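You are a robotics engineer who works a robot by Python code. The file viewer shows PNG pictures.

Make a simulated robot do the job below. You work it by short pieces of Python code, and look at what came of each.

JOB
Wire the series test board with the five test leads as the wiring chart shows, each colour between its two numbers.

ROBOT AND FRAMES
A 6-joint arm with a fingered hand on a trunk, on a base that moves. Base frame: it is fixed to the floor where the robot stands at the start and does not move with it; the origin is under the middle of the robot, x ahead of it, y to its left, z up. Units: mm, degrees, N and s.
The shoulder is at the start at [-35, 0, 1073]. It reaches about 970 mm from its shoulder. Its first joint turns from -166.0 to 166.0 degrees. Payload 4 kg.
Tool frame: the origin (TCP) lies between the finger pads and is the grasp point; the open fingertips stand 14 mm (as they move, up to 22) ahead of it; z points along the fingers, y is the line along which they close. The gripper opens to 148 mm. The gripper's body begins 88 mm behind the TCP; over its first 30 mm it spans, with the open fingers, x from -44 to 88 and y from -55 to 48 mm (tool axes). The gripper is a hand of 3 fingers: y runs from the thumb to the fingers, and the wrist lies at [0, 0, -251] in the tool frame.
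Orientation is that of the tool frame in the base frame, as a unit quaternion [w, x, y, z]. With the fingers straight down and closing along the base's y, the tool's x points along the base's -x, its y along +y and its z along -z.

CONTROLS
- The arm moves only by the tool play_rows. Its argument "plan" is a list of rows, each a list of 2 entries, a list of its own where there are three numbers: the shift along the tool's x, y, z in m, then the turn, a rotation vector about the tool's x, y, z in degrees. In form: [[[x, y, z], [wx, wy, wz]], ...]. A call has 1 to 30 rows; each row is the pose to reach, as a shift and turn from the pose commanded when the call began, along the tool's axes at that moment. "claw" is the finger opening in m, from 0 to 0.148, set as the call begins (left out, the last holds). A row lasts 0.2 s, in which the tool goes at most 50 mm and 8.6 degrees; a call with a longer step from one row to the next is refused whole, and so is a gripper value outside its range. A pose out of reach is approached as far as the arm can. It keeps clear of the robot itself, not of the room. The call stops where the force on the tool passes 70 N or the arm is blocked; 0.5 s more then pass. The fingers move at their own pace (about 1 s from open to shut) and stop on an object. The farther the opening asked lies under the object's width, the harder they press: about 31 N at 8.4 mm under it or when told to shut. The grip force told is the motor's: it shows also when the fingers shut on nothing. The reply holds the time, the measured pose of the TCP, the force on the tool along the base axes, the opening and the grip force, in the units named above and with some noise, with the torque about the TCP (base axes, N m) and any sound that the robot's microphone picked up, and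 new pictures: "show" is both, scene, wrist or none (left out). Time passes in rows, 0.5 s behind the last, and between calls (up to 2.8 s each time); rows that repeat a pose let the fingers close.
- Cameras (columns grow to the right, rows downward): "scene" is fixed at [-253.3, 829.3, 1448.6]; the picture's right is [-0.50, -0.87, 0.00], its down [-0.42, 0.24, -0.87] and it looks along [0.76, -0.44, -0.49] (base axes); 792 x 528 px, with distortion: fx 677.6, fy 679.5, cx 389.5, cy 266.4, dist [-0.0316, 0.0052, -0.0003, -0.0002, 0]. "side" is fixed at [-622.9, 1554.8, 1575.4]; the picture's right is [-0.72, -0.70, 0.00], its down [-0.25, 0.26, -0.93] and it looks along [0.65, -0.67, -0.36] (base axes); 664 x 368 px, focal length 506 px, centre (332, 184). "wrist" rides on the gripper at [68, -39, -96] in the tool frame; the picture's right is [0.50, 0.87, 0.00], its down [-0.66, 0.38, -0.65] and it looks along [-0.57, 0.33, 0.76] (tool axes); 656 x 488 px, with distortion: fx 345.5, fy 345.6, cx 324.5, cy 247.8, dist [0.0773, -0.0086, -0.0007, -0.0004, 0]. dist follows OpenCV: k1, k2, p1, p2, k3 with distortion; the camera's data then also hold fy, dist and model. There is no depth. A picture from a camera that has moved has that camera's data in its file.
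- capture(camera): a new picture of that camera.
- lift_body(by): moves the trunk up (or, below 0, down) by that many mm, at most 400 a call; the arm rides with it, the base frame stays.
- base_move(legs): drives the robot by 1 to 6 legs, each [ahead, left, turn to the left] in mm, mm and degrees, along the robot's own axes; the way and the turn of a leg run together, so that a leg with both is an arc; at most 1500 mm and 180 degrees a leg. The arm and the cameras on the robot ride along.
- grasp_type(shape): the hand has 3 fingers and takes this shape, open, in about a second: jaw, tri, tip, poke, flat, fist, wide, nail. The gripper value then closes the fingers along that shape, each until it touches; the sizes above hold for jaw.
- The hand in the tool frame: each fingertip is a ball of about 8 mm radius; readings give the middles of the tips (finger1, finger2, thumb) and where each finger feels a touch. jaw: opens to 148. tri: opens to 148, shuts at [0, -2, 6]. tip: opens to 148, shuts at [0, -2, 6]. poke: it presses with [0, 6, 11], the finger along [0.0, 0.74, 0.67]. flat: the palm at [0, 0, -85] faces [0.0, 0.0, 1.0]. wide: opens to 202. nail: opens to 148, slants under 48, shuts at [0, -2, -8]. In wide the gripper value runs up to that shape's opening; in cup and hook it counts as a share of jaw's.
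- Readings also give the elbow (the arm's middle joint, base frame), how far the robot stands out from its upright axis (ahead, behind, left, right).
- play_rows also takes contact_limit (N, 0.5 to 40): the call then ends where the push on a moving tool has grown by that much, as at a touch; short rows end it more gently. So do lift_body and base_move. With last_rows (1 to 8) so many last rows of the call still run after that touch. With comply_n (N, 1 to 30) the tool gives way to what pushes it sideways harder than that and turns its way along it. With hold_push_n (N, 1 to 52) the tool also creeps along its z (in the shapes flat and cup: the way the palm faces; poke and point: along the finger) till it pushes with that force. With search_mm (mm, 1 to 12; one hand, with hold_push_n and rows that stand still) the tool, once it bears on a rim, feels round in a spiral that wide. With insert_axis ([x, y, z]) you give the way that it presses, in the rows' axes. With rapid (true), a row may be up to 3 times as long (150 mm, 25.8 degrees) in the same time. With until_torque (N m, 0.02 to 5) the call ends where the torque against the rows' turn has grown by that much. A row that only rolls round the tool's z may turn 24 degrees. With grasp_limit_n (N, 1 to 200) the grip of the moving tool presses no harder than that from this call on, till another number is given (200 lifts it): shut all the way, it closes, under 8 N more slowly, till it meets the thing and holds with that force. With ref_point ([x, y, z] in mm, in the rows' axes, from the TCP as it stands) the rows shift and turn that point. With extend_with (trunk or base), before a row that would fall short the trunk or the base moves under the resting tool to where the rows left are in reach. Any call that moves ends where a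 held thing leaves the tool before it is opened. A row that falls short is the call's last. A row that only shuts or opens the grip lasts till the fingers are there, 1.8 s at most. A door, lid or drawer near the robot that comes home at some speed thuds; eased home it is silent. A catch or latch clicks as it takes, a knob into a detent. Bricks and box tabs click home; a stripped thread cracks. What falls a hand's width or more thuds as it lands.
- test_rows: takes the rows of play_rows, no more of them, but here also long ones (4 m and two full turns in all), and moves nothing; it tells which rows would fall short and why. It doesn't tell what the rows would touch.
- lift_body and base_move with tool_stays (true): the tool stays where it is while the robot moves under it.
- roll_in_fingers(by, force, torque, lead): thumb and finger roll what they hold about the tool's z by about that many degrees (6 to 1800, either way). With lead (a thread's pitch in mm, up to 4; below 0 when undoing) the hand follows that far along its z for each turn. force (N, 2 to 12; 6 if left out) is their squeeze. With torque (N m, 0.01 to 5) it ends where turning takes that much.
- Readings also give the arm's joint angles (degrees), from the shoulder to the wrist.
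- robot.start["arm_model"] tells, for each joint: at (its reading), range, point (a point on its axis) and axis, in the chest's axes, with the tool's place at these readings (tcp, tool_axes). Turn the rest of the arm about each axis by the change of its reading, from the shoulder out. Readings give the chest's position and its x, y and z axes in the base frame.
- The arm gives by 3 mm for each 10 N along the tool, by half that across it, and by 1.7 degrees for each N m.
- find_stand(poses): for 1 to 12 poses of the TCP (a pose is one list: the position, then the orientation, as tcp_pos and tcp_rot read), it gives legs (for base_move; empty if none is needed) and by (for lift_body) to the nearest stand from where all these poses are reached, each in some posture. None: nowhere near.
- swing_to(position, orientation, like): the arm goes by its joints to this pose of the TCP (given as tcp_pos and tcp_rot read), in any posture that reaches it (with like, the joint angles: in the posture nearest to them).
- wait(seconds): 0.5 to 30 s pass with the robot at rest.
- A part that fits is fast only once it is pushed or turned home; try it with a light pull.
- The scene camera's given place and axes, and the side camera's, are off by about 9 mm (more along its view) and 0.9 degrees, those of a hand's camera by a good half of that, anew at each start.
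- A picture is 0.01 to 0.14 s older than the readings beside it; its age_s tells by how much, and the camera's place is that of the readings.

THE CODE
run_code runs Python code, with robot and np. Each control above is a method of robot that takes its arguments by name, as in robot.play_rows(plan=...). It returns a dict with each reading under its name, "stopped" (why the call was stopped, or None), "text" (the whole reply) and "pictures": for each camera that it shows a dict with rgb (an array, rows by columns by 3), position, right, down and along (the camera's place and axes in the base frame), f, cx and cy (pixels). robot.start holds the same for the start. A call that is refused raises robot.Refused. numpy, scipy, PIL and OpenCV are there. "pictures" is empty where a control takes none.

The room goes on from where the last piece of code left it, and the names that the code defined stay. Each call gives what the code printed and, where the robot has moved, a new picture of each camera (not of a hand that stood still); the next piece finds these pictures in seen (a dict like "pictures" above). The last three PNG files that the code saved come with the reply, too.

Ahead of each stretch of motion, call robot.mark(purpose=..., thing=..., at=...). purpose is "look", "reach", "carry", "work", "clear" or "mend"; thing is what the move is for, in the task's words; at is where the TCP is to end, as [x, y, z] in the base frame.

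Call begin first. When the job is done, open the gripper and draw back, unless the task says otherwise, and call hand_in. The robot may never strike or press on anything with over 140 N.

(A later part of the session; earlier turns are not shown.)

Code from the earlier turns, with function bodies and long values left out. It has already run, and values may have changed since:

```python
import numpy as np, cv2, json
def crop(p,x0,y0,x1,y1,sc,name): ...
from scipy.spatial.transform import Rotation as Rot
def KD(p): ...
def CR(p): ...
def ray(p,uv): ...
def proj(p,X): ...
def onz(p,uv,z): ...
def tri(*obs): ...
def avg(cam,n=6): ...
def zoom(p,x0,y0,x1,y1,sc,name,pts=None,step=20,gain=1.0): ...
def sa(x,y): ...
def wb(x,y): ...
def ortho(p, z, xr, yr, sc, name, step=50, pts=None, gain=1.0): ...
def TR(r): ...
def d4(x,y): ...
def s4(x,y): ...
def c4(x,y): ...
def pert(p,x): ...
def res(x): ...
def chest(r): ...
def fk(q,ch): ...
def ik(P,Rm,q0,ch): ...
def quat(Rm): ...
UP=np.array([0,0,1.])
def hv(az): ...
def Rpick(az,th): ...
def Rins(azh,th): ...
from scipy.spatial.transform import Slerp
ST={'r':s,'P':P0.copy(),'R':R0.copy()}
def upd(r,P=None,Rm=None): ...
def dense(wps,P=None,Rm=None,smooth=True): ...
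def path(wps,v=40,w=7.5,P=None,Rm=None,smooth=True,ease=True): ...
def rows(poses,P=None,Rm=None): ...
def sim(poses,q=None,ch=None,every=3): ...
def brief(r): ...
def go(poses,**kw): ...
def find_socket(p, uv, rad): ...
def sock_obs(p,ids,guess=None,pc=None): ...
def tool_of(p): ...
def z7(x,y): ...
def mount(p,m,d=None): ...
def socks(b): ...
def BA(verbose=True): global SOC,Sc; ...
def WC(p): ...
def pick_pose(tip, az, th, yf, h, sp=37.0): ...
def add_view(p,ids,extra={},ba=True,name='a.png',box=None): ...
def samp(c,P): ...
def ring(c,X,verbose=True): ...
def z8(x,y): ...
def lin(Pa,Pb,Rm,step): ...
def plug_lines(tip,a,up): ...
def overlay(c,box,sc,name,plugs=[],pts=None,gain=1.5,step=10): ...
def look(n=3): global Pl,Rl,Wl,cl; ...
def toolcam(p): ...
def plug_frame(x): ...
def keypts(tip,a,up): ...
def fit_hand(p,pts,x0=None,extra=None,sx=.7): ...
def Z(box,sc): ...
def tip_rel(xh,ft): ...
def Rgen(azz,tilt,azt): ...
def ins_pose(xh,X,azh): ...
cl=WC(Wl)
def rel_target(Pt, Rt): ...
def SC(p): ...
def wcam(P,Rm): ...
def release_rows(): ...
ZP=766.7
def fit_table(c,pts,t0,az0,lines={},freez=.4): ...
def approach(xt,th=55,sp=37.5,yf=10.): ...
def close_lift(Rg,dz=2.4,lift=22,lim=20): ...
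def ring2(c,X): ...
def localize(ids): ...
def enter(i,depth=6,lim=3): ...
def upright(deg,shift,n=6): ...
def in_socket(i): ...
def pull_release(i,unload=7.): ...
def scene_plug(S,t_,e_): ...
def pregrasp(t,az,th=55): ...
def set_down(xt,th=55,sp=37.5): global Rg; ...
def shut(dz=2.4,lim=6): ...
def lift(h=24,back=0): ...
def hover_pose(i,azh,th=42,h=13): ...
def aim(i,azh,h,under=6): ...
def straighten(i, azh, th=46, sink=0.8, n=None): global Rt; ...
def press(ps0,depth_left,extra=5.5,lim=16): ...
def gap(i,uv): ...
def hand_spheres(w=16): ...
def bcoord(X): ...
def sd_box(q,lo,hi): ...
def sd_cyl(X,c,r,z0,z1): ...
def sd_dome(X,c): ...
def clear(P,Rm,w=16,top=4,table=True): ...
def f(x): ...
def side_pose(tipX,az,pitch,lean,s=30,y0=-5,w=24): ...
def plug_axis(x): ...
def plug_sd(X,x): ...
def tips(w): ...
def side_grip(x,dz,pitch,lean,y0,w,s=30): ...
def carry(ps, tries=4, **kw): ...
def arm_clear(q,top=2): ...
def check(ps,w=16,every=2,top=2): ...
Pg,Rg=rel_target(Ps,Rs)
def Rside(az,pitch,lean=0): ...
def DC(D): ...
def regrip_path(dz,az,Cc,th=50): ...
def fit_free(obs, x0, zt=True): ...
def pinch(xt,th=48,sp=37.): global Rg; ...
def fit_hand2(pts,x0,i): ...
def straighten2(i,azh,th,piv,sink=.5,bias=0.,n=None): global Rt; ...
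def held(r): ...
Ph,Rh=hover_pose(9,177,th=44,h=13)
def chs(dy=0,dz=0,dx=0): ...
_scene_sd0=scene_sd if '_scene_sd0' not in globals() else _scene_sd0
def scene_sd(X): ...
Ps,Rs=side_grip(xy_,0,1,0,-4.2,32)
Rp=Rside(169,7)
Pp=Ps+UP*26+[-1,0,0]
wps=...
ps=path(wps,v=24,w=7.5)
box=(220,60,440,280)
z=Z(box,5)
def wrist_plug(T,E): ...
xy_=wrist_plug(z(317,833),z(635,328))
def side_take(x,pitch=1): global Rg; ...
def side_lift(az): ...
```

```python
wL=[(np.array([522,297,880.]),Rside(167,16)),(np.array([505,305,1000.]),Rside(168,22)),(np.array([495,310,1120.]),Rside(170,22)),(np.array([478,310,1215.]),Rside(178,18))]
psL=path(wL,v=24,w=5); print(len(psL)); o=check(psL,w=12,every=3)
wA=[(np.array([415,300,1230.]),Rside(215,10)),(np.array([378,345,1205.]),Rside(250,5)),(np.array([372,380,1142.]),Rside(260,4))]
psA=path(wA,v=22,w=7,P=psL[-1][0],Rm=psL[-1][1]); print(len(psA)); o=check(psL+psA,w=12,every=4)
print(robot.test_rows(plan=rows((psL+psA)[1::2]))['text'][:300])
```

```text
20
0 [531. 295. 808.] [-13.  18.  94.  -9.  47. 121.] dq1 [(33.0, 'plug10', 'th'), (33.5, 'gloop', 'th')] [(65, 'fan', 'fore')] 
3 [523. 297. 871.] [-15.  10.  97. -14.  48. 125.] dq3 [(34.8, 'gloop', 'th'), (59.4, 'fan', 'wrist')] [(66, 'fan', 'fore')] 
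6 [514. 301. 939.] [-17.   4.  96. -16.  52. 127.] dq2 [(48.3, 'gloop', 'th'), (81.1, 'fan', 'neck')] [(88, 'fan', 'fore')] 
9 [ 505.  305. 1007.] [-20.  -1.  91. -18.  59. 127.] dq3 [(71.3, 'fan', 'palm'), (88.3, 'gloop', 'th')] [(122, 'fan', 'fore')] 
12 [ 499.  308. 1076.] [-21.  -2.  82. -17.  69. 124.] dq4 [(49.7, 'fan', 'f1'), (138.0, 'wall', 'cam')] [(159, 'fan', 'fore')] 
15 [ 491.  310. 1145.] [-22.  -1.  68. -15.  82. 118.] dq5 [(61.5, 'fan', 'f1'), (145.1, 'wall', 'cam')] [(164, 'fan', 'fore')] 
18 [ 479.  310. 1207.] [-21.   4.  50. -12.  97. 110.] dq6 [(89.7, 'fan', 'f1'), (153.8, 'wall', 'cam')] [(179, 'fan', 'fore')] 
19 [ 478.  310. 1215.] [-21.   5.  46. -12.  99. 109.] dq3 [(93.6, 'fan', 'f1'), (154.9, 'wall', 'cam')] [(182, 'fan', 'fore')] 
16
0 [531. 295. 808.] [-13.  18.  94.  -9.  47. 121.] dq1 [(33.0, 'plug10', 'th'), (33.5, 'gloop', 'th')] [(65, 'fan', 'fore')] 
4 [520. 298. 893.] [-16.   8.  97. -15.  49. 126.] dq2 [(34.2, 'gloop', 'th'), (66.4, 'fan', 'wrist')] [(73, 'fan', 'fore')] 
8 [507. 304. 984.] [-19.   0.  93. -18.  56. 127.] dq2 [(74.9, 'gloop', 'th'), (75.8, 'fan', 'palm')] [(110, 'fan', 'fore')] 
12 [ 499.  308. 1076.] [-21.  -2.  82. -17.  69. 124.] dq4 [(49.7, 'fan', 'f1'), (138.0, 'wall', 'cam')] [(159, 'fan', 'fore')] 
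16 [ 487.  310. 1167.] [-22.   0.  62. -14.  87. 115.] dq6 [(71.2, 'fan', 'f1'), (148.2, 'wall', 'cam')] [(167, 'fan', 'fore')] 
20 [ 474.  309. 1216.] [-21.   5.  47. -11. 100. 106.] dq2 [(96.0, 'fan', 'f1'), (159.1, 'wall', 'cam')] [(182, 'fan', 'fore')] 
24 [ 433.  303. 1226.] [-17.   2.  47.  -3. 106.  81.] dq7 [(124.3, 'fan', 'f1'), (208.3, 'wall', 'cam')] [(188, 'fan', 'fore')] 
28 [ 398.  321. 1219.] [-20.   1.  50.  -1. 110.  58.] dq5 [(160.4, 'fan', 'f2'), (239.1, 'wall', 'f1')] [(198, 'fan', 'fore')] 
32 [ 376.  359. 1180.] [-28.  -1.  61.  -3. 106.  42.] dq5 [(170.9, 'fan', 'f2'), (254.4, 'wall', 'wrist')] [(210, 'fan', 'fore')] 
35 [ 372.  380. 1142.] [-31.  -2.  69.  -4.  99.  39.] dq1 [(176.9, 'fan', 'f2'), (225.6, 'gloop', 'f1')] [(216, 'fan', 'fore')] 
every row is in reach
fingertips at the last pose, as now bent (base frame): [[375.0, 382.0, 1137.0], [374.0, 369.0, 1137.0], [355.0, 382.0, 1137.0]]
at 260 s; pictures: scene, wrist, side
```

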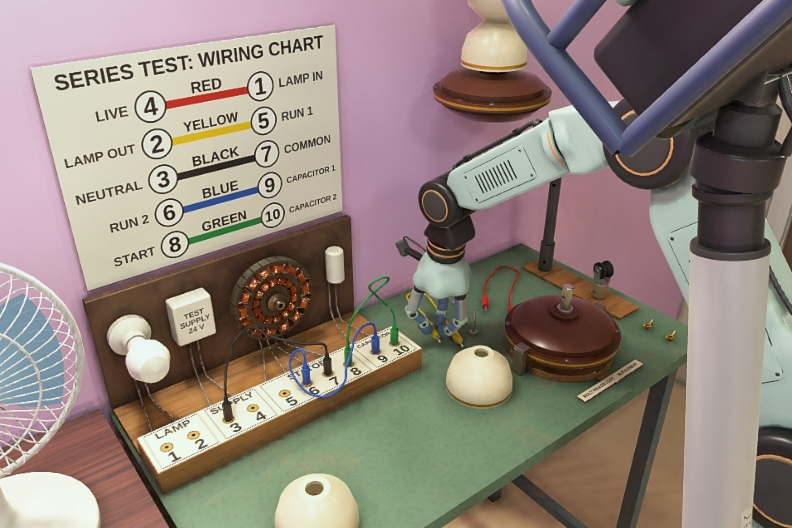

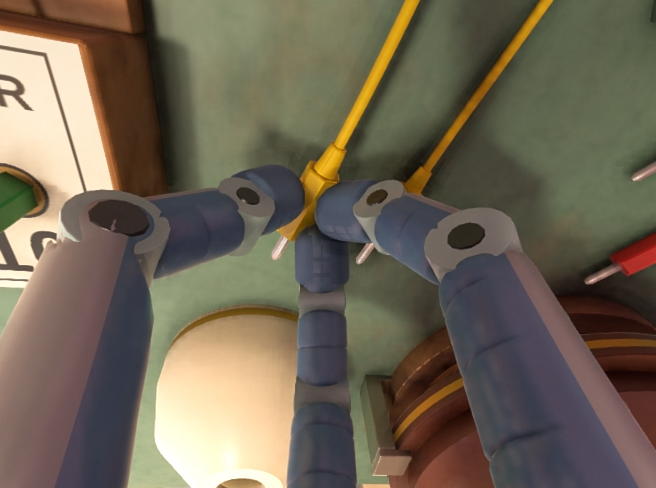

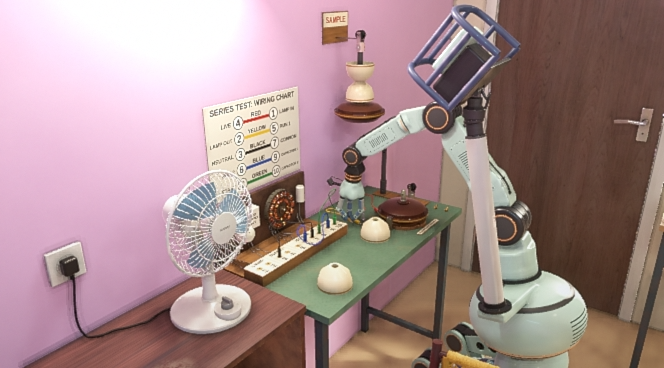

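```python
ps=path(wL[:2]+[(np.array([501,308,1040.]),Rside(169,22))],v=24,w=5)
r=go(ps)
S=avg('scene',3); zoom(S,380,180,540,380,6,'s_z.png',step=10,gain=1.2)
```

```text
stopped None | time 263.2 | tcp_pos [499.9, 307.2, 1040.0] | tcp_rot [0.016, 0.977, -0.094, 0.189] | ft_force [0.0, 0.6, -0.9] | wrist_torque [0.02, 0.02, 0.02] | width 12.8 | grip_force 5.3 | fingertips [[3.9, 4.5, 5.3], [-9.5, 4.7, 4.7], [-0.2, -15.8, 5.2]] | touch [None, None, [0.5, -10.6, 7.5]] | joint angles [-20.1, -2.0, 0.0, 87.6, -16.7, 63.5, 124.8] | joints allow a turn about the tool's z of [40.0, -290.0] | trunk travel left (down, up) [-76.0, 241.0] | robot x, y, heading [0.9, 197.0, -0.4] | chest position [-56.2, 197.6, 928.7]
at 263 s; pictures: scene, wrist, side, s_z.png
```

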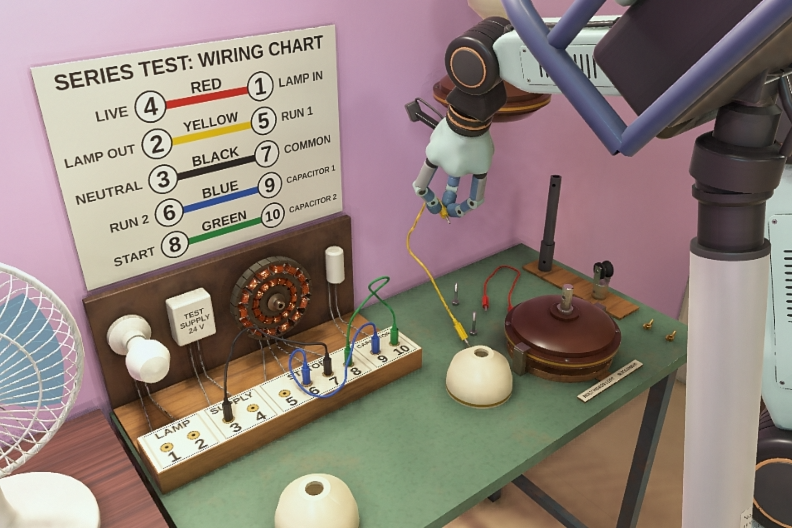

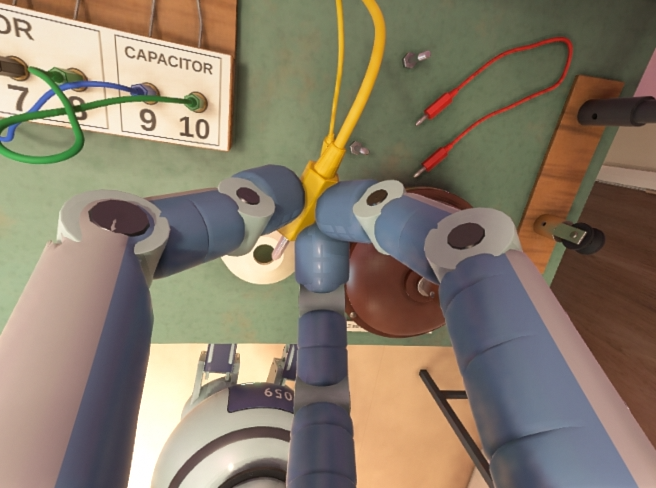

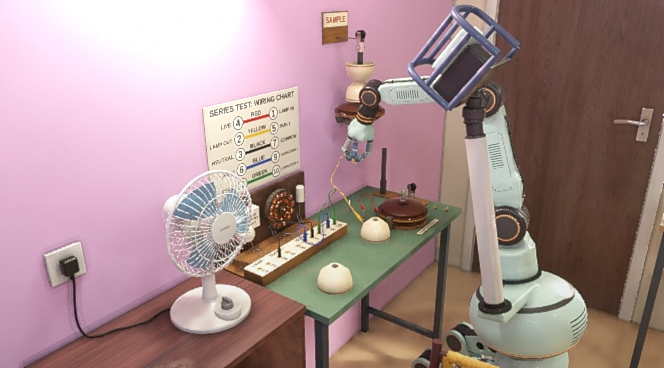

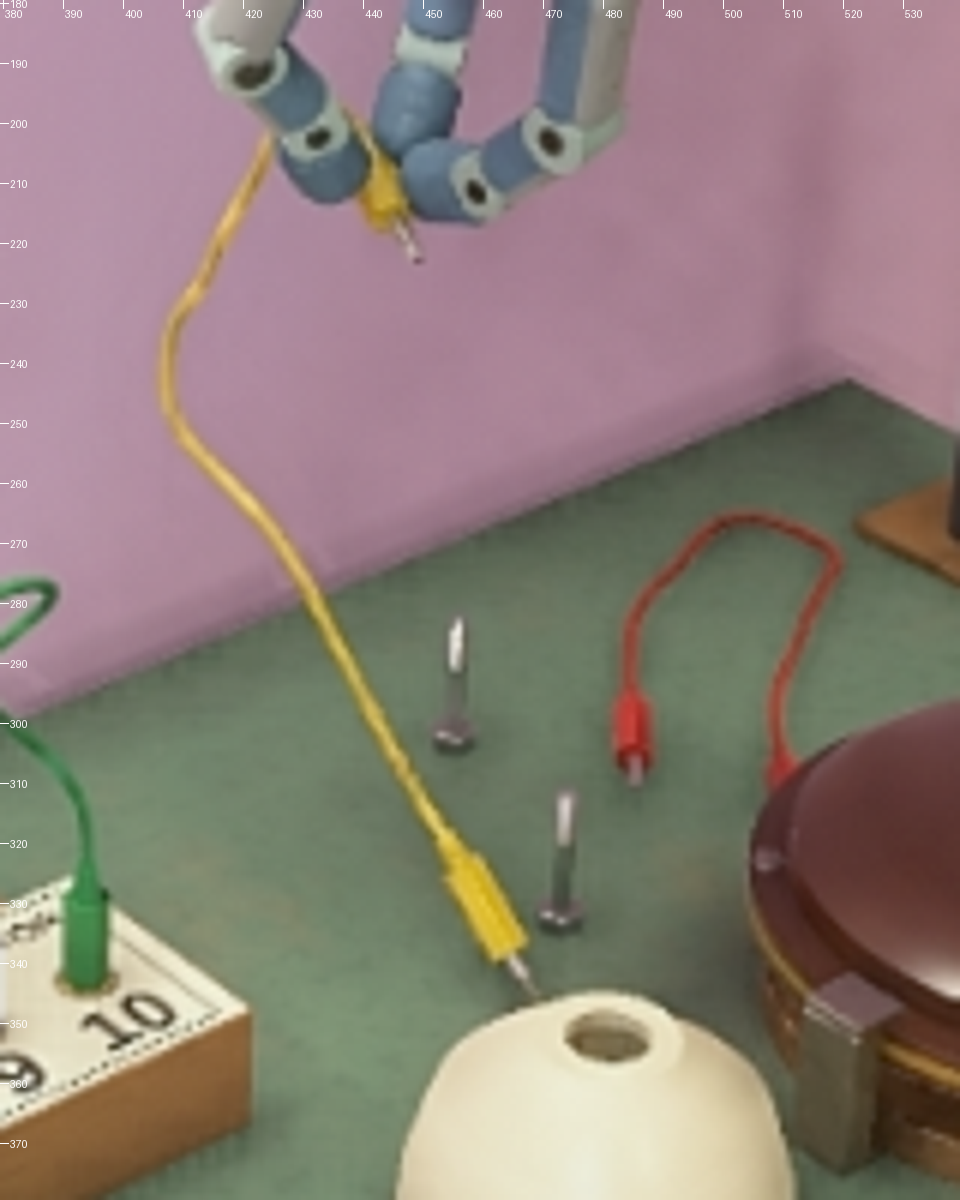

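```python
w2=[(np.array([494,313,1120.]),Rside(170,22)),(np.array([478,312,1212.]),Rside(178,18))]+wA
ps=path(w2,v=21,w=7); print(len(ps))
r=go(ps)
S=avg('scene',2); zoom(S,280,60,580,520,3,'s_z.png',step=20)
```

```text
24
stopped None | time 268.5 | tcp_pos [371.2, 377.4, 1141.5] | tcp_rot [-0.025, 0.765, 0.642, 0.028] | ft_force [-0.7, 0.4, -0.5] | wrist_torque [-0.01, 0.03, -0.01] | width 12.8 | grip_force 4.9 | fingertips [[3.9, 4.5, 5.3], [-9.5, 4.7, 4.7], [0.4, -15.2, 4.7]] | touch [[1.8, 0.6, 9.2], None, [0.2, -10.7, 7.8]] | joint angles [-30.3, -2.9, 0.0, 69.9, -3.2, 99.0, 38.7] | joints allow a turn about the tool's z of [130.0, -210.0] | trunk travel left (down, up) [-76.0, 241.0] | robot x, y, heading [0.9, 197.0, -0.4] | chest position [-56.2, 197.6, 928.7]
at 269 s; pictures: scene, wrist, side, s_z.png
```

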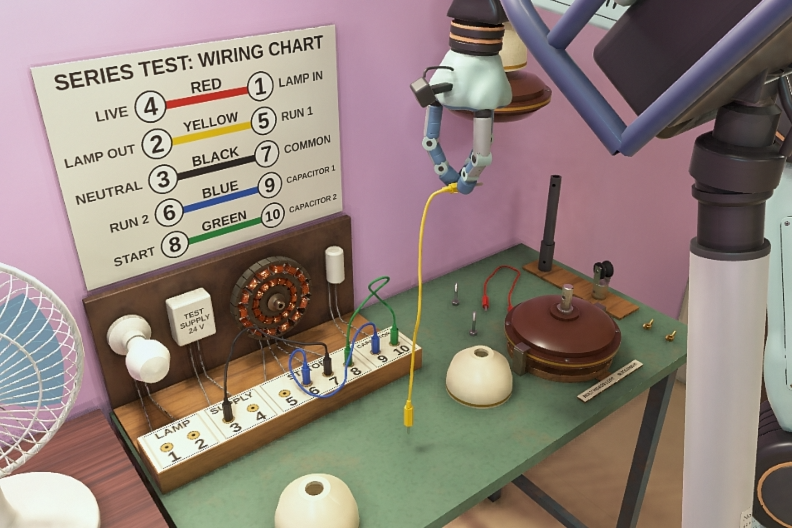

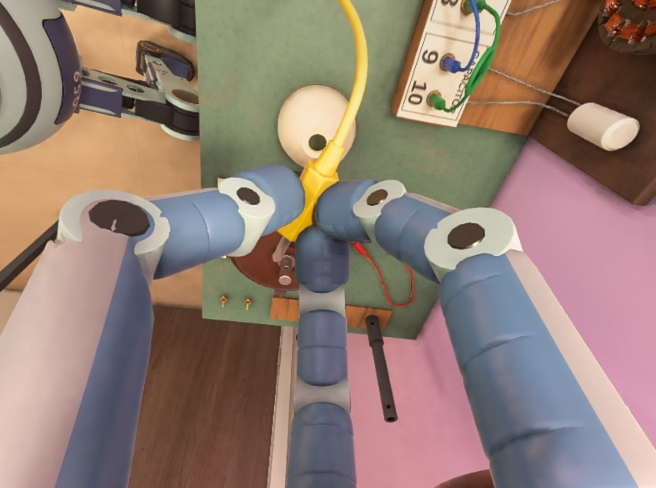

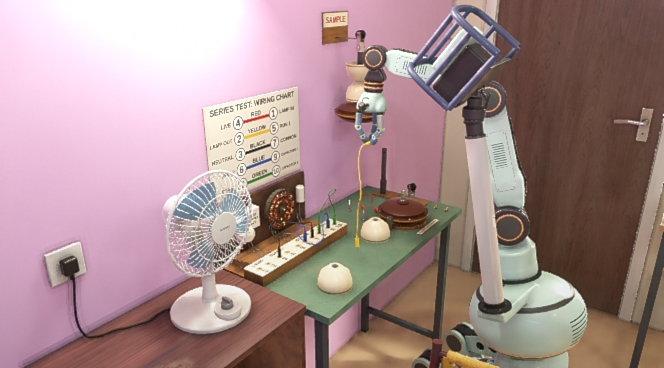

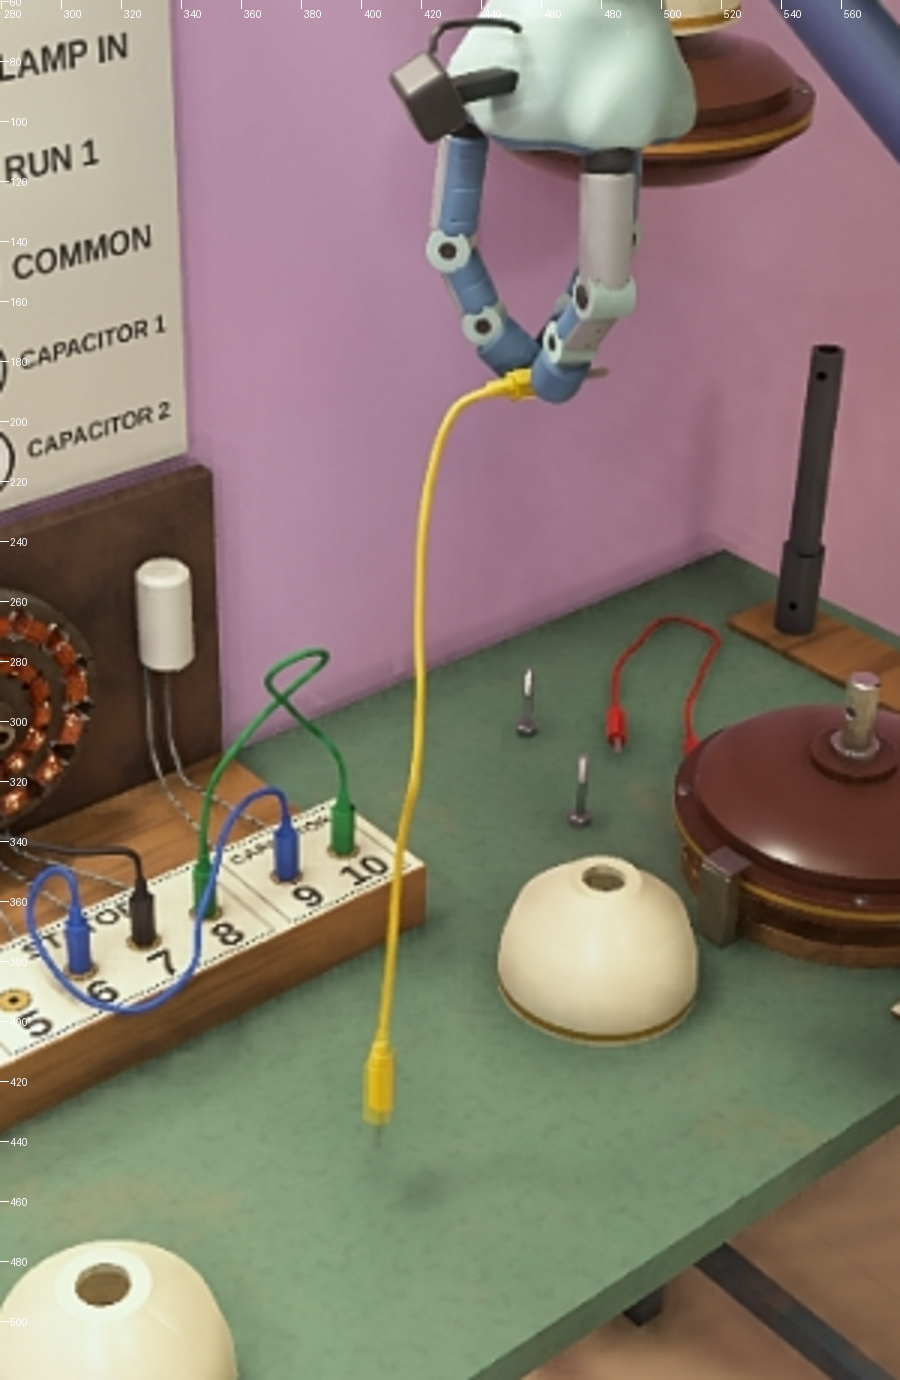

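```python
wB=[(np.array([372,400,1088.]),Rside(260,3)),(np.array([370,468,1000.]),Rside(260,2)),(np.array([346,510,895.]),Rside(260,1)),(np.array([325,468,810.]),Rside(260,1)),(np.array([321,456,783.]),Rside(260,1))]
psB=path(wB,v=22,w=5); print(len(psB),min(clear(p_,r_,w=12,top=1)[0][0] for p_,r_ in psB))
r=go(psB)
look()
S=avg('scene',4); zoom(S,230,330,560,520,5,'s_z.png',step=20)
```

```text
21 72.5
stopped None | time 276.7 | tcp_pos [320.1, 456.0, 782.4] | tcp_rot [-0.006, 0.766, 0.642, 0.008] | ft_force [-0.3, -0.5, -0.1] | wrist_torque [0.03, 0.01, 0.01] | width 12.7 | grip_force 5.1 | fingertips [[3.9, 4.5, 5.3], [-9.5, 4.7, 4.7], [0.4, -15.2, 4.7]] | touch [[1.4, 1.3, 8.2], None, [-0.4, -10.3, 8.3]] | joint angles [-39.1, 9.8, 0.0, 116.9, -11.0, 42.7, 56.2] | joints allow a turn about the tool's z of [110.0, -230.0] | trunk travel left (down, up) [-76.0, 241.0] | robot x, y, heading [0.9, 197.0, -0.4] | chest position [-56.2, 197.6, 928.7]
tool [319.72 455.79 783.19] cmd [321. 456. 783.] tips [[324.8, 459.0, 778.0], [322.7, 445.7, 778.3], [304.8, 458.9, 778.5]]
at 277 s; pictures: scene, wrist, side, s_z.png
```

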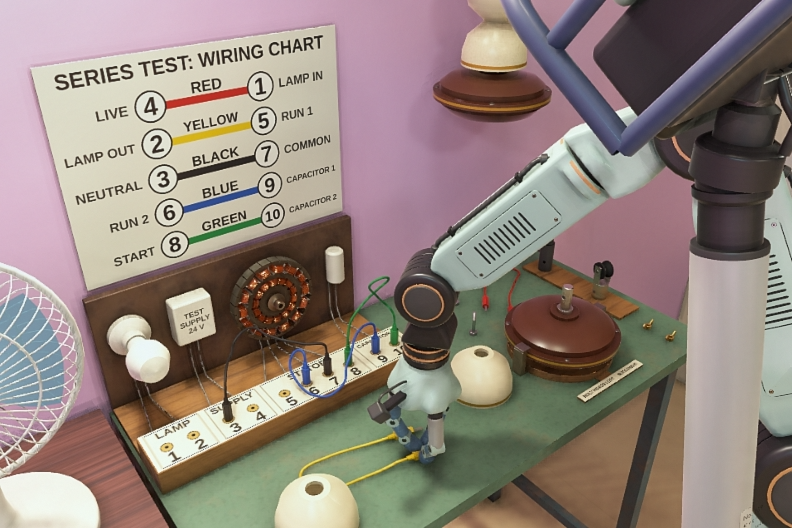

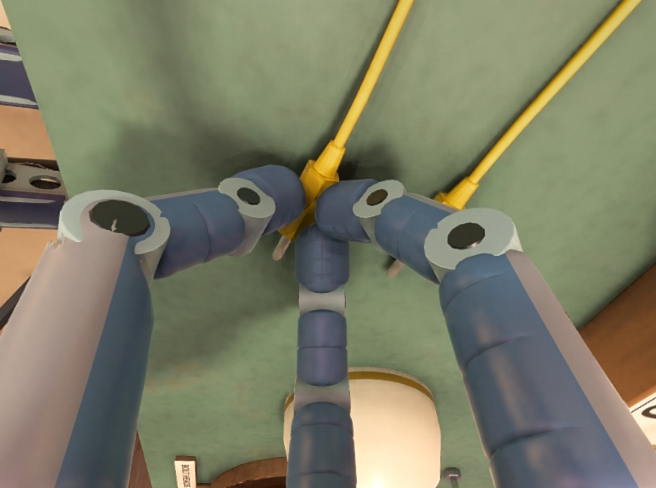

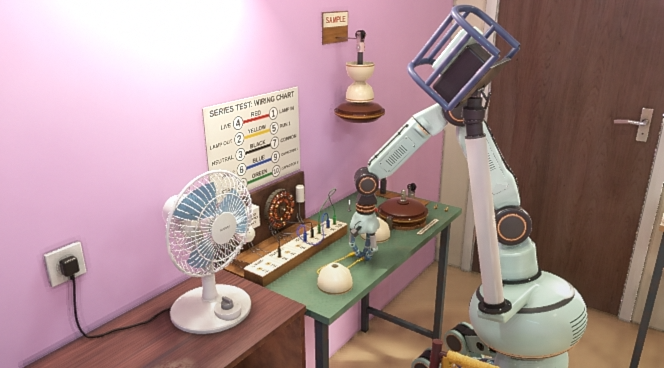

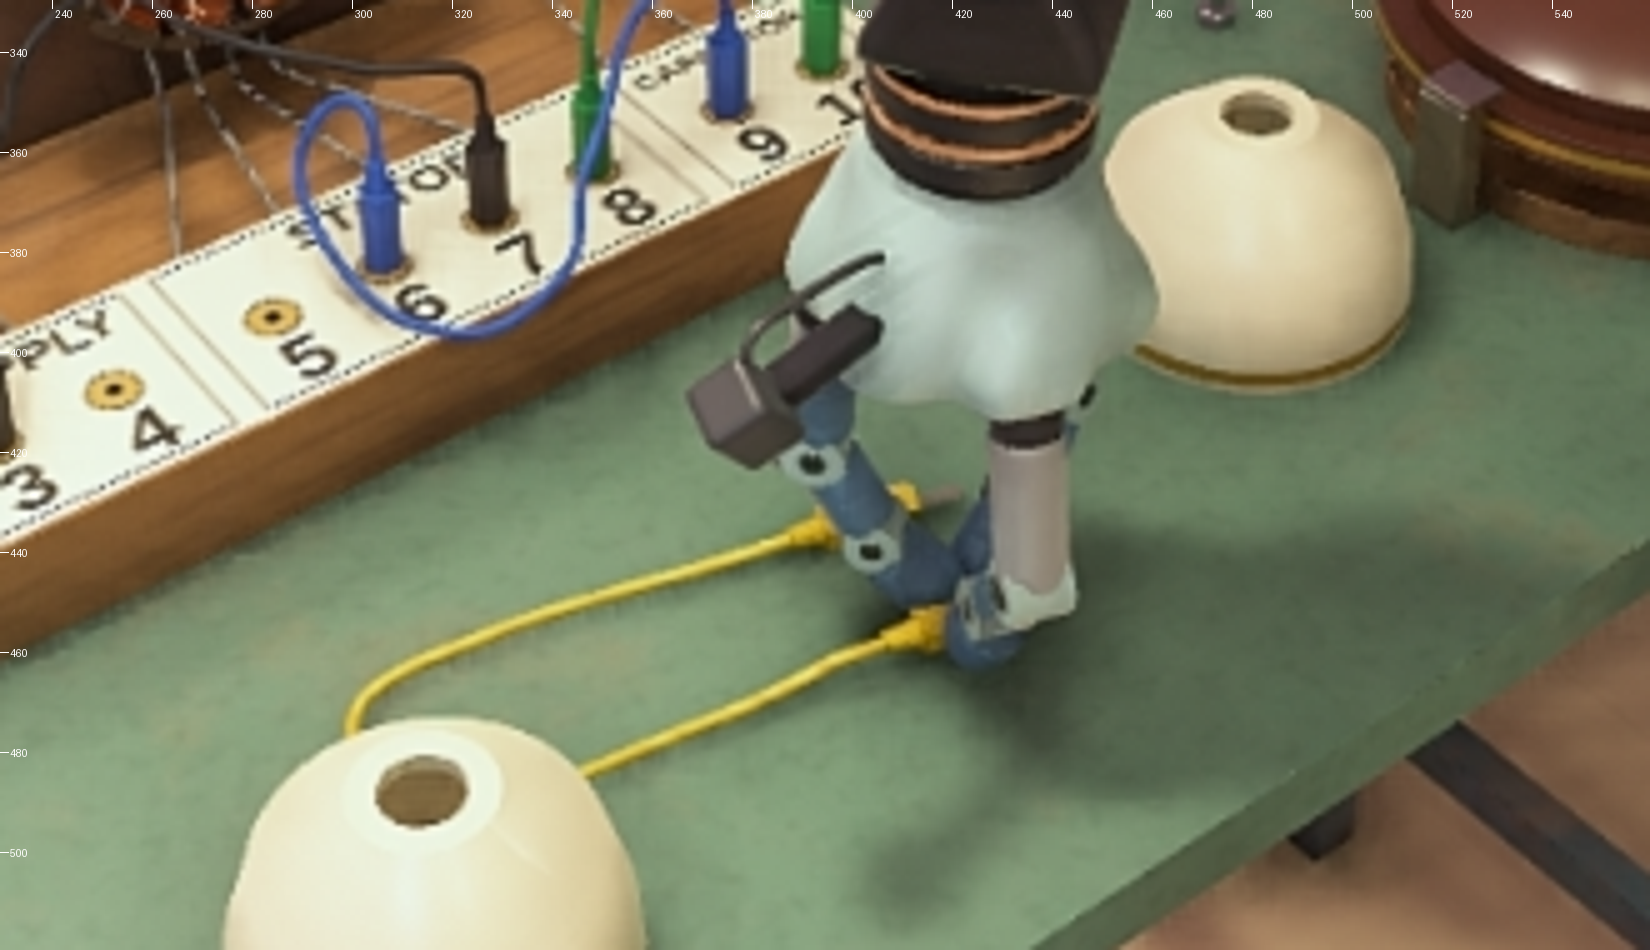

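```python
t,az=scene_plug(S,(422,427.6),(387,436.6))
Cc=(t-hv(az)*30)[:2]
pd,ps,t=regrip_path(7.,az,Cc,th=50)
o=check(pd+ps,w=24,every=4)
ok=min(clear(p_,r_,w=24,top=1)[0][0] for p_,r_ in ps); print(ok,max(q[5] for q,_ in o))
if ok>10 and max(q[5] for q,_ in o)<114:
    r=go(pd)
    robot.mark(purpose='reach',thing='first plug of the yellow test lead',at=pick_pose(t,az,52,8,8,37.5)[0].tolist())
    r=go(ps,claw=0.026)
    look()
    box=(240,60,440,260); overlay(cl,box,6,'w.png',plugs=[(t,hv(az),UP)])
```

```text
tip [358.18 430.25 766.7 ] end [367.09 483.1  766.7 ] az -99.6 len 53.6
0 [321. 456. 781.] [-39.  10. 117. -11.  43.  56.] dq0 [(69.7, 'dome1', 'f2'), (74.0, 'dome2', 'cam')] [(153, 'gloop', 'fore')] 
4 [321. 456. 778.] [-39.  11. 117. -11.  42.  56.] dq0 [(68.7, 'dome1', 'f2'), (72.0, 'dome2', 'cam')] [(152, 'gloop', 'fore')] 
8 [322. 458. 802.] [-40.  13. 108. -10.  57.  43.] dq6 [(80.7, 'dome1', 'f2'), (83.9, 'dome2', 'cam')] [(144, 'gloop', 'fore')] 
12 [341. 472. 811.] [-42.  25.  89. -13.  79.  21.] dq5 [(70.7, 'dome2', 'f1'), (79.5, 'plate', 'f2')] [(132, 'gloop', 'fore')] 
16 [358. 485. 815.] [-46.  37.  73. -20.  97.   0.] dq5 [(50.0, 'plate', 'f2'), (54.2, 'dome2', 'f1')] [(107, 'lamp', 'fore')] 
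20 [368. 493. 811.] [-50.  46.  65. -31. 107. -21.] dq4 [(32.2, 'plate', 'f2'), (43.9, 'dome2', 'f1')] [(73, 'lamp', 'fore')] 
21 [369. 494. 810.] [-50.  46.  65. -32. 107. -23.] dq2 [(31.3, 'plate', 'f2'), (43.1, 'dome2', 'f1')] [(73, 'lamp', 'fore')] 
31.3 107.28214640877223
stopped None | time 277.5 | tcp_pos [319.2, 456.0, 777.6] | tcp_rot [-0.005, 0.766, 0.642, 0.008] | ft_force [-0.1, 0.8, 2.6] | wrist_torque [0.03, 0.02, 0.01] | width 12.8 | grip_force 5.0 | fingertips [[3.9, 4.5, 5.3], [-9.5, 4.7, 4.7], [0.4, -15.2, 4.7]] | touch [None, None, [0.2, -9.7, 7.9]] | joint angles [-38.9, 10.4, 0.0, 117.1, -11.2, 41.9, 56.3] | joints allow a turn about the tool's z of [110.0, -230.0] | trunk travel left (down, up) [-76.0, 241.0] | robot x, y, heading [0.9, 197.0, -0.4] | chest position [-56.3, 197.5, 928.8]
stopped None | time 282.4 | tcp_pos [368.1, 493.6, 810.1] | tcp_rot [-0.034, 0.075, 0.904, -0.42] | ft_force [0.6, -0.5, -0.5] | wrist_torque [0.03, 0.01, -0.01] | width 25.8 | grip_force 0.1 | fingertips [[18.6, 9.8, 5.4], [-17.5, 9.3, 6.7], [0.4, -21.9, 5.5]] | joint angles [-50.3, 45.7, 0.0, 65.5, -31.5, 106.7, -23.0] | joints allow a turn about the tool's z of [190.0, -150.0] | trunk travel left (down, up) [-76.0, 241.0] | robot x, y, heading [0.9, 197.0, -0.4] | chest position [-56.2, 197.7, 928.7]
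tool [365.94 495.27 810.  ] cmd [368.91 493.88 810.41] tips [[348.0, 500.5, 799.0], [383.4, 493.3, 798.6], [362.5, 477.2, 823.2]]
at 282 s; pictures: scene, wrist, side, w.png
```

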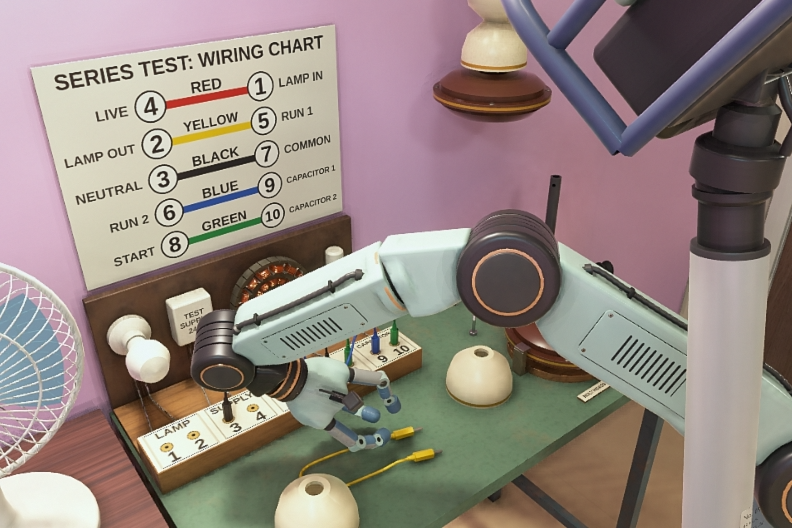

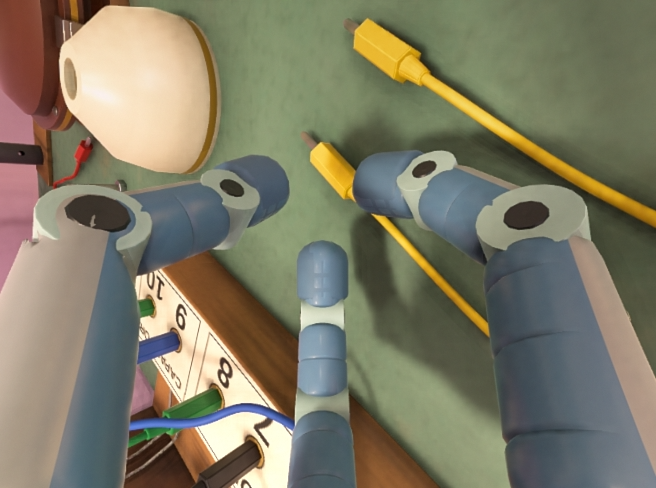

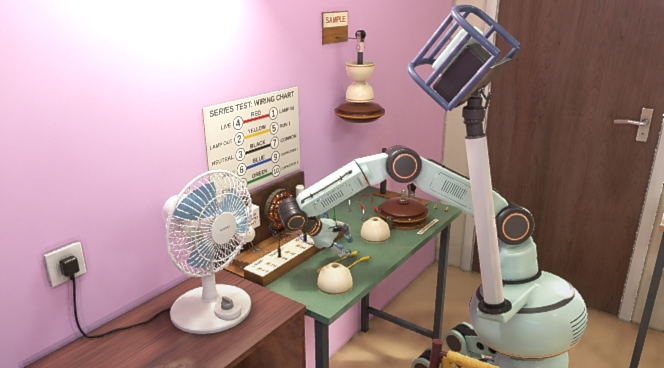

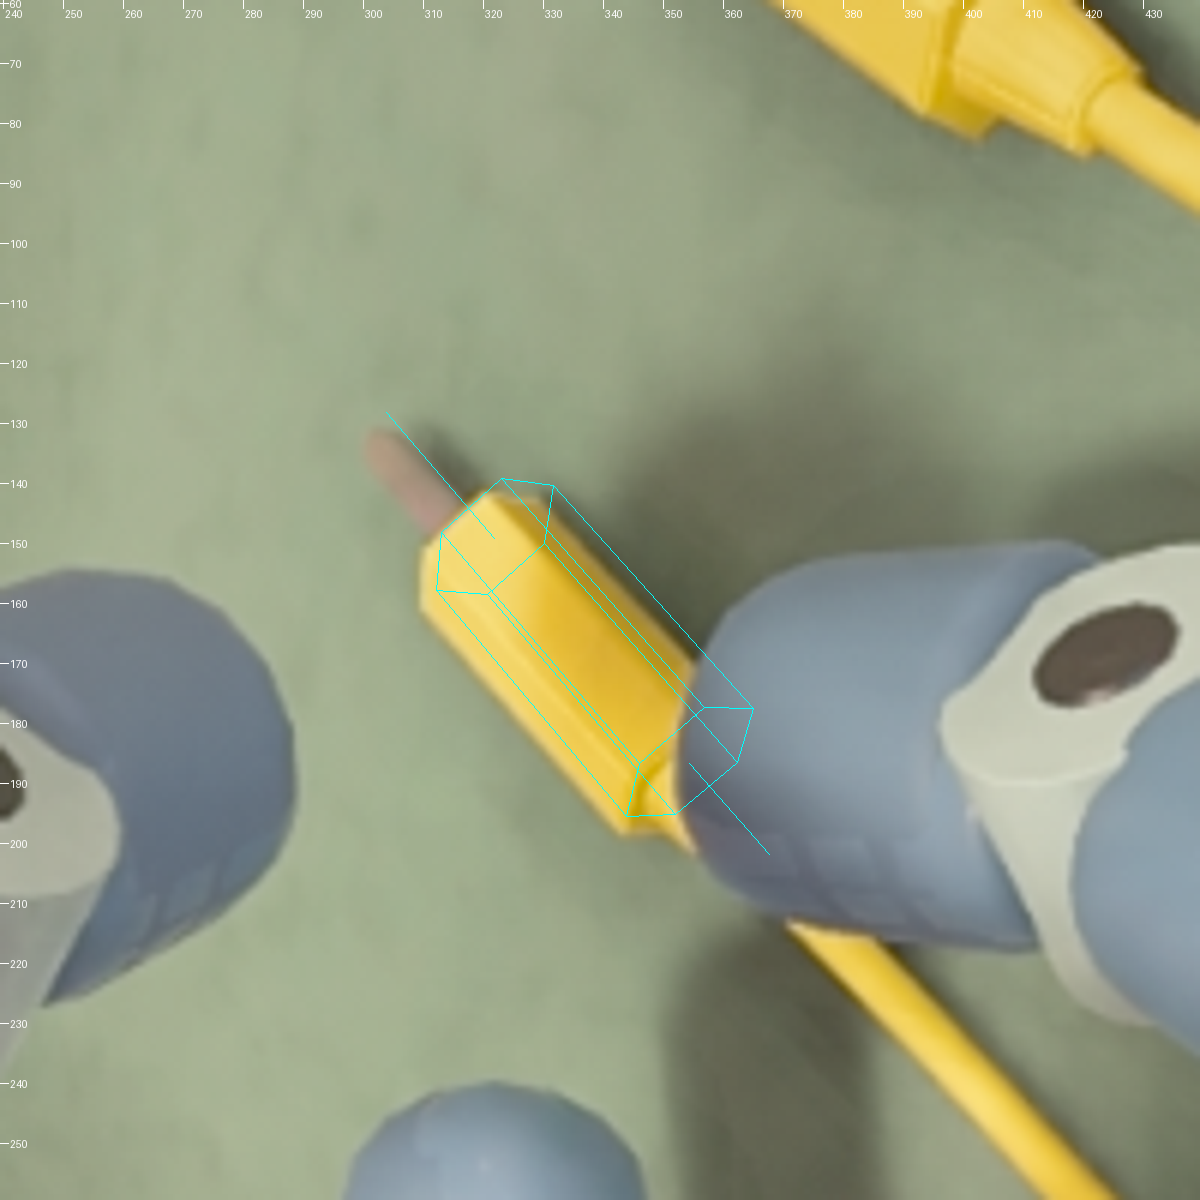

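```python
z=Z(box,6)
xt,fr=fit_table(cl,dict(T=z(383,447),F0=z(421,548),F1=z(485,490),F2=z(537,498),Fm=z(420,606),Bm=z(622,835),B0=z(633,785)),t,az)
Pg_,Rg_=pick_pose(xt[:3],xt[3],54,8,8,37.5); print(clear(Pg_,Rg_,w=17)); print(ik(Pg_+UP*20,Rg_,np.array(ST['r']['joint angles']),chest(ST['r'])))
r=pinch(xt,54,37.5)
r=shut(2.6)
robot.mark(purpose='carry',thing='yellow plug to socket 5',at=hover_pose(5,175)[0].tolist())
r=lift(18,0)
look(); zoom(Wl,240,100,440,300,5,'w.png',gain=1.4,step=10)
```

```text
table fit [359.99 429.84 767.21 -98.62  -2.41] res [ 0.4 -0.6  1.7  1.   0.   1.5  0.4  0.5  1.5  0.6 -1.2 -1.3 -1.9 -1.8  1.3  0.3 -0.2]
[(35.8, 'plate', 'f2'), (40.9, 'dome2', 'palm'), (49.7, 'plug3', 'wrist'), (61.9, 'plug6', 'palm')]
(array([-49.22,  45.47,   0.  ,  70.29, -33.79, 105.99, -22.52]), 1.3865210301769108e-13)
stopped None | time 284.2 | tcp_pos [367.3, 465.0, 782.0] | tcp_rot [-0.034, 0.067, 0.889, -0.452] | ft_force [1.5, 0.4, -0.6] | wrist_torque [0.02, -0.03, 0.0] | width 18.7 | grip_force 0.1 | fingertips [[13.8, 8.4, 5.7], [-15.3, 7.1, 6.3], [0.6, -16.9, 5.5]] | joint angles [-48.7, 46.9, 0.0, 70.5, -33.9, 104.4, -22.0] | joints allow a turn about the tool's z of [190.0, -150.0] | trunk travel left (down, up) [-76.0, 241.0] | robot x, y, heading [0.9, 197.0, -0.4] | chest position [-56.2, 197.6, 928.7]
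stopped stopped in row 8: the force on the tool changed by as much as was asked; the commanded pose now lies on the row's line, as far along as the tool got | time 286.3 | tcp_pos [367.3, 465.3, 779.5] | tcp_rot [-0.034, 0.067, 0.889, -0.452] | ft_force [0.4, 0.1, 3.5] | wrist_torque [0.0, -0.03, 0.0] | width 18.8 | grip_force 0.0 | fingertips [[13.8, 8.4, 5.7], [-15.3, 7.6, 4.5], [0.6, -16.9, 5.5]] | touch [[16.5, 14.7, 10.5], [-17.4, 13.9, 11.1], None] | joint angles [-48.6, 47.3, 0.0, 70.4, -33.9, 104.2, -21.9] | joints allow a turn about the tool's z of [190.0, -150.0] | trunk travel left (down, up) [-76.0, 241.0] | robot x, y, heading [0.9, 197.0, -0.4] | chest position [-56.3, 197.5, 928.7] | stopped in row 8 the force on the tool changed by as much as was asked; the commanded pose now lies on the row's line, as far along as the tool got
stopped None | time 288.9 | tcp_pos [367.3, 466.6, 777.2] | tcp_rot [-0.034, 0.067, 0.889, -0.452] | ft_force [0.2, 0.3, 3.9] | mean force [0.22, -0.51, 3.05] | wrist_torque [0.0, -0.04, 0.01] | width 6.8 | grip_force 5.9 | fingertips [[9.6, 3.8, 4.9], [-10.9, 3.7, 3.7], [0.7, -4.9, 3.5]] | touch [[4.6, 5.0, 6.2], [-5.7, 5.2, 5.1], [0.0, 0.7, 5.0]] | joint angles [-48.6, 47.4, 0.0, 70.4, -33.9, 104.0, -21.8] | joints allow a turn about the tool's z of [190.0, -150.0] | trunk travel left (down, up) [-76.0, 241.0] | robot x, y, heading [0.9, 197.0, -0.4] | chest position [-56.3, 197.5, 928.7]
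stopped stopped in row 4: the held thing left the tool; the commanded pose is now the measured one | time 290.0 | tcp_pos [367.5, 465.8, 780.9] | tcp_rot [-0.034, 0.067, 0.889, -0.452] | ft_force [0.2, 0.4, -1.3] | wrist_torque [0.01, 0.0, -0.01] | width 5.3 | grip_force 5.7 | fingertips [[9.8, 5.4, 4.6], [-9.5, 5.0, 3.7], [-0.5, -3.8, 4.8]] | touch [None, [-5.1, 4.4, 7.1], None] | joint angles [-48.7, 47.0, 0.0, 70.5, -33.9, 104.3, -22.0] | joints allow a turn about the tool's z of [190.0, -150.0] | trunk travel left (down, up) [-76.0, 241.0] | robot x, y, heading [0.9, 197.0, -0.4] | chest position [-56.2, 197.7, 928.7] | stopped in row 4 the held thing left the tool; the commanded pose is now the measured one
tool [367.24 466.12 780.92] cmd [367.5 465.8 780.9] tips [[357.5, 467.0, 773.8], [376.6, 464.6, 774.7], [366.8, 460.0, 781.2]]
at 290 s; pictures: scene, wrist, side, w.png
```

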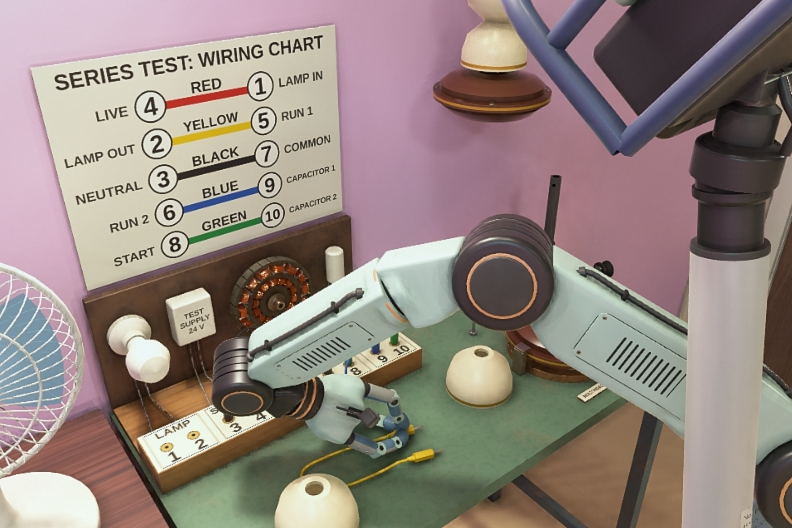

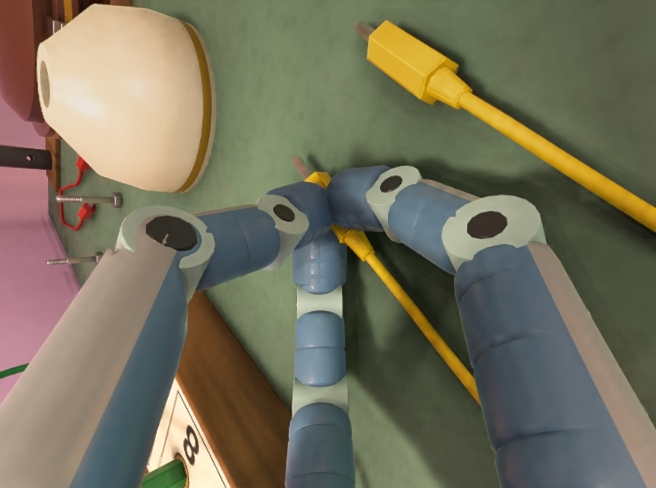

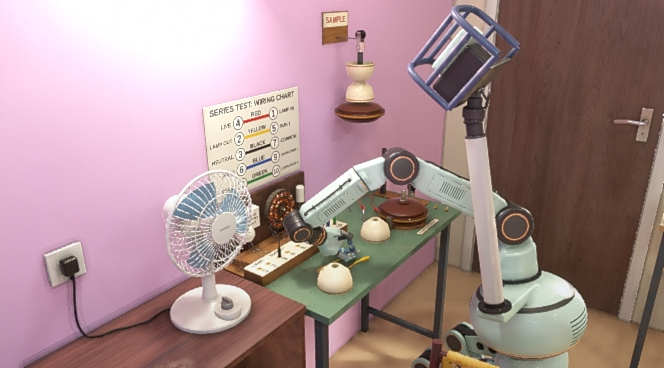

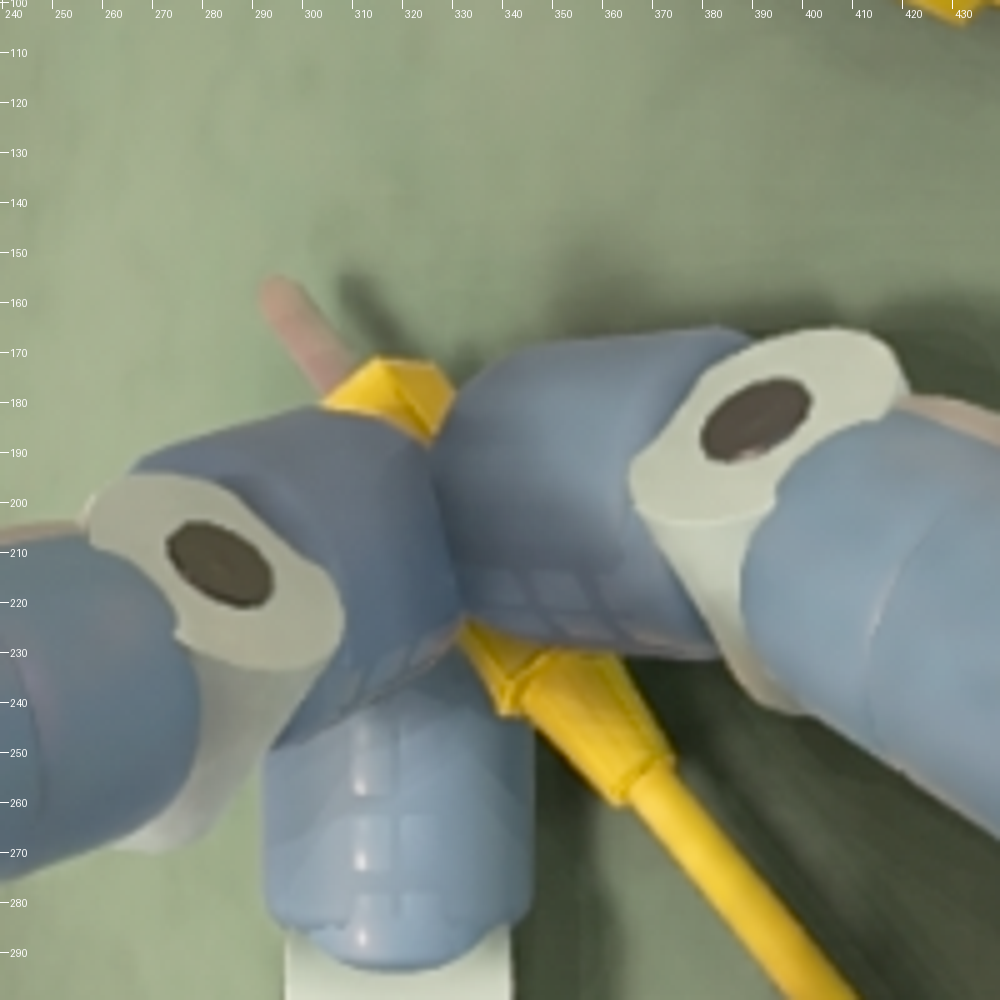

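```python
def carry_to(i,azh,mid1,mid2,th=46):
    global Ph,Rh
    ST['R']=Rg; P0=ST['P'].copy()
    Ph,Rh=hover_pose(i,azh,th=th,h=13)
    sl=Slerp([0,1],Rot.from_matrix(np.array([Rg,Rh])))
    wps=[(P0+[0,0,22],sl(.06).as_matrix()),(np.array(mid1,float),sl(.42).as_matrix()),(np.array(mid2,float),sl(.85).as_matrix()),(Ph,Rh)]
    return [(P0+UP*1.5,Rg)]+path(wps,v=20,w=6)
ps=carry_to(5,172,(385,495,842),(440,570,866)); o=check(ps,w=5,every=4)
robot.mark(purpose='carry',thing='yellow plug to socket 5',at=Ph.tolist())
r=go(ps[:4])
if held(r) and not r.get('stopped'): r=go(ps[4:])
look(); box=(220,80,440,300); zoom(Wl,*box,5,'w.png',gain=1.4,step=10)
```

```text
0 [368. 466. 782.] [-49.  47.  70. -34. 105. -22.] dq1 [(35.0, 'plate', 'f2'), (44.3, 'dome2', 'palm')] [(57, 'plug3', 'fore')] 
4 [372. 473. 812.] [-48.  39.  75. -30.  98.  -9.] dq4 [(42.5, 'plate', 'f2'), (62.0, 'plug7', 'f2')] [(102, 'lamp', 'fore')] 
8 [381. 488. 833.] [-48.  30.  81. -28.  85.   9.] dq5 [(64.8, 'plate', 'f2'), (65.6, 'plug7', 'f2')] [(158, 'lamp', 'fore')] 
12 [398. 513. 848.] [-50.  23.  87. -31.  72.  29.] dq5 [(60.6, 'plate', 'f2'), (71.6, 'plug7', 'f2')] [(201, 'lamp', 'fore')] 
16 [422. 546. 858.] [-52.  21.  92. -40.  60.  54.] dq7 [(49.3, 'plate', 'f1'), (52.7, 'plug6', 'f2')] [(207, 'dome2', 'fore')] 
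20 [452. 577. 860.] [-54.  22.  95. -58.  53.  87.] dq9 [(29.1, 'plug6', 'f2'), (40.0, 'plate', 'th')] [(179, 'dome2', 'fore')] 
23 [476. 590. 849.] [-55.  25.  95. -70.  51. 107.] dq3 [(19.1, 'plug6', 'f2'), (28.1, 'plate', 'th')] [(147, 'dome2', 'fore')] 
stopped None | time 291.4 | tcp_pos [369.6, 468.1, 806.3] | tcp_rot [0.001, 0.149, 0.907, -0.395] | ft_force [0.5, -0.8, -0.3] | wrist_torque [0.01, -0.01, 0.0] | width 5.3 | grip_force 6.4 | fingertips [[9.8, 5.4, 4.6], [-9.5, 5.0, 3.7], [-0.5, -3.8, 4.8]] | touch [None, [-5.5, 5.2, 6.6], None] | joint angles [-48.4, 40.6, 0.0, 73.7, -31.2, 100.0, -13.3] | joints allow a turn about the tool's z of [180.0, -150.0] | trunk travel left (down, up) [-76.0, 241.0] | robot x, y, heading [0.9, 197.0, -0.4] | chest position [-56.2, 197.7, 928.7]
stopped None | time 295.8 | tcp_pos [474.2, 589.0, 848.9] | tcp_rot [0.28, 0.699, 0.609, 0.247] | ft_force [0.3, 0.5, 0.1] | wrist_torque [0.0, 0.01, -0.01] | width 4.7 | grip_force 6.2 | fingertips [[10.0, 4.0, 4.9], [-10.7, 5.1, 4.4], [-0.5, -3.8, 4.8]] | touch [None, [-6.3, 5.7, 10.3], None] | joint angles [-54.4, 25.1, 0.0, 95.5, -70.3, 50.8, 106.9] | joints allow a turn about the tool's z of [60.0, -280.0] | trunk travel left (down, up) [-76.0, 241.0] | robot x, y, heading [0.9, 197.0, -0.4] | chest position [-56.2, 197.7, 928.7]
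tool [474.04 590.08 847.73] cmd [475.63 589.68 849.24] tips [[481.6, 599.2, 847.0], [479.3, 578.6, 848.0], [474.6, 589.5, 841.6]]
at 296 s; pictures: scene, wrist, side, w.png
```

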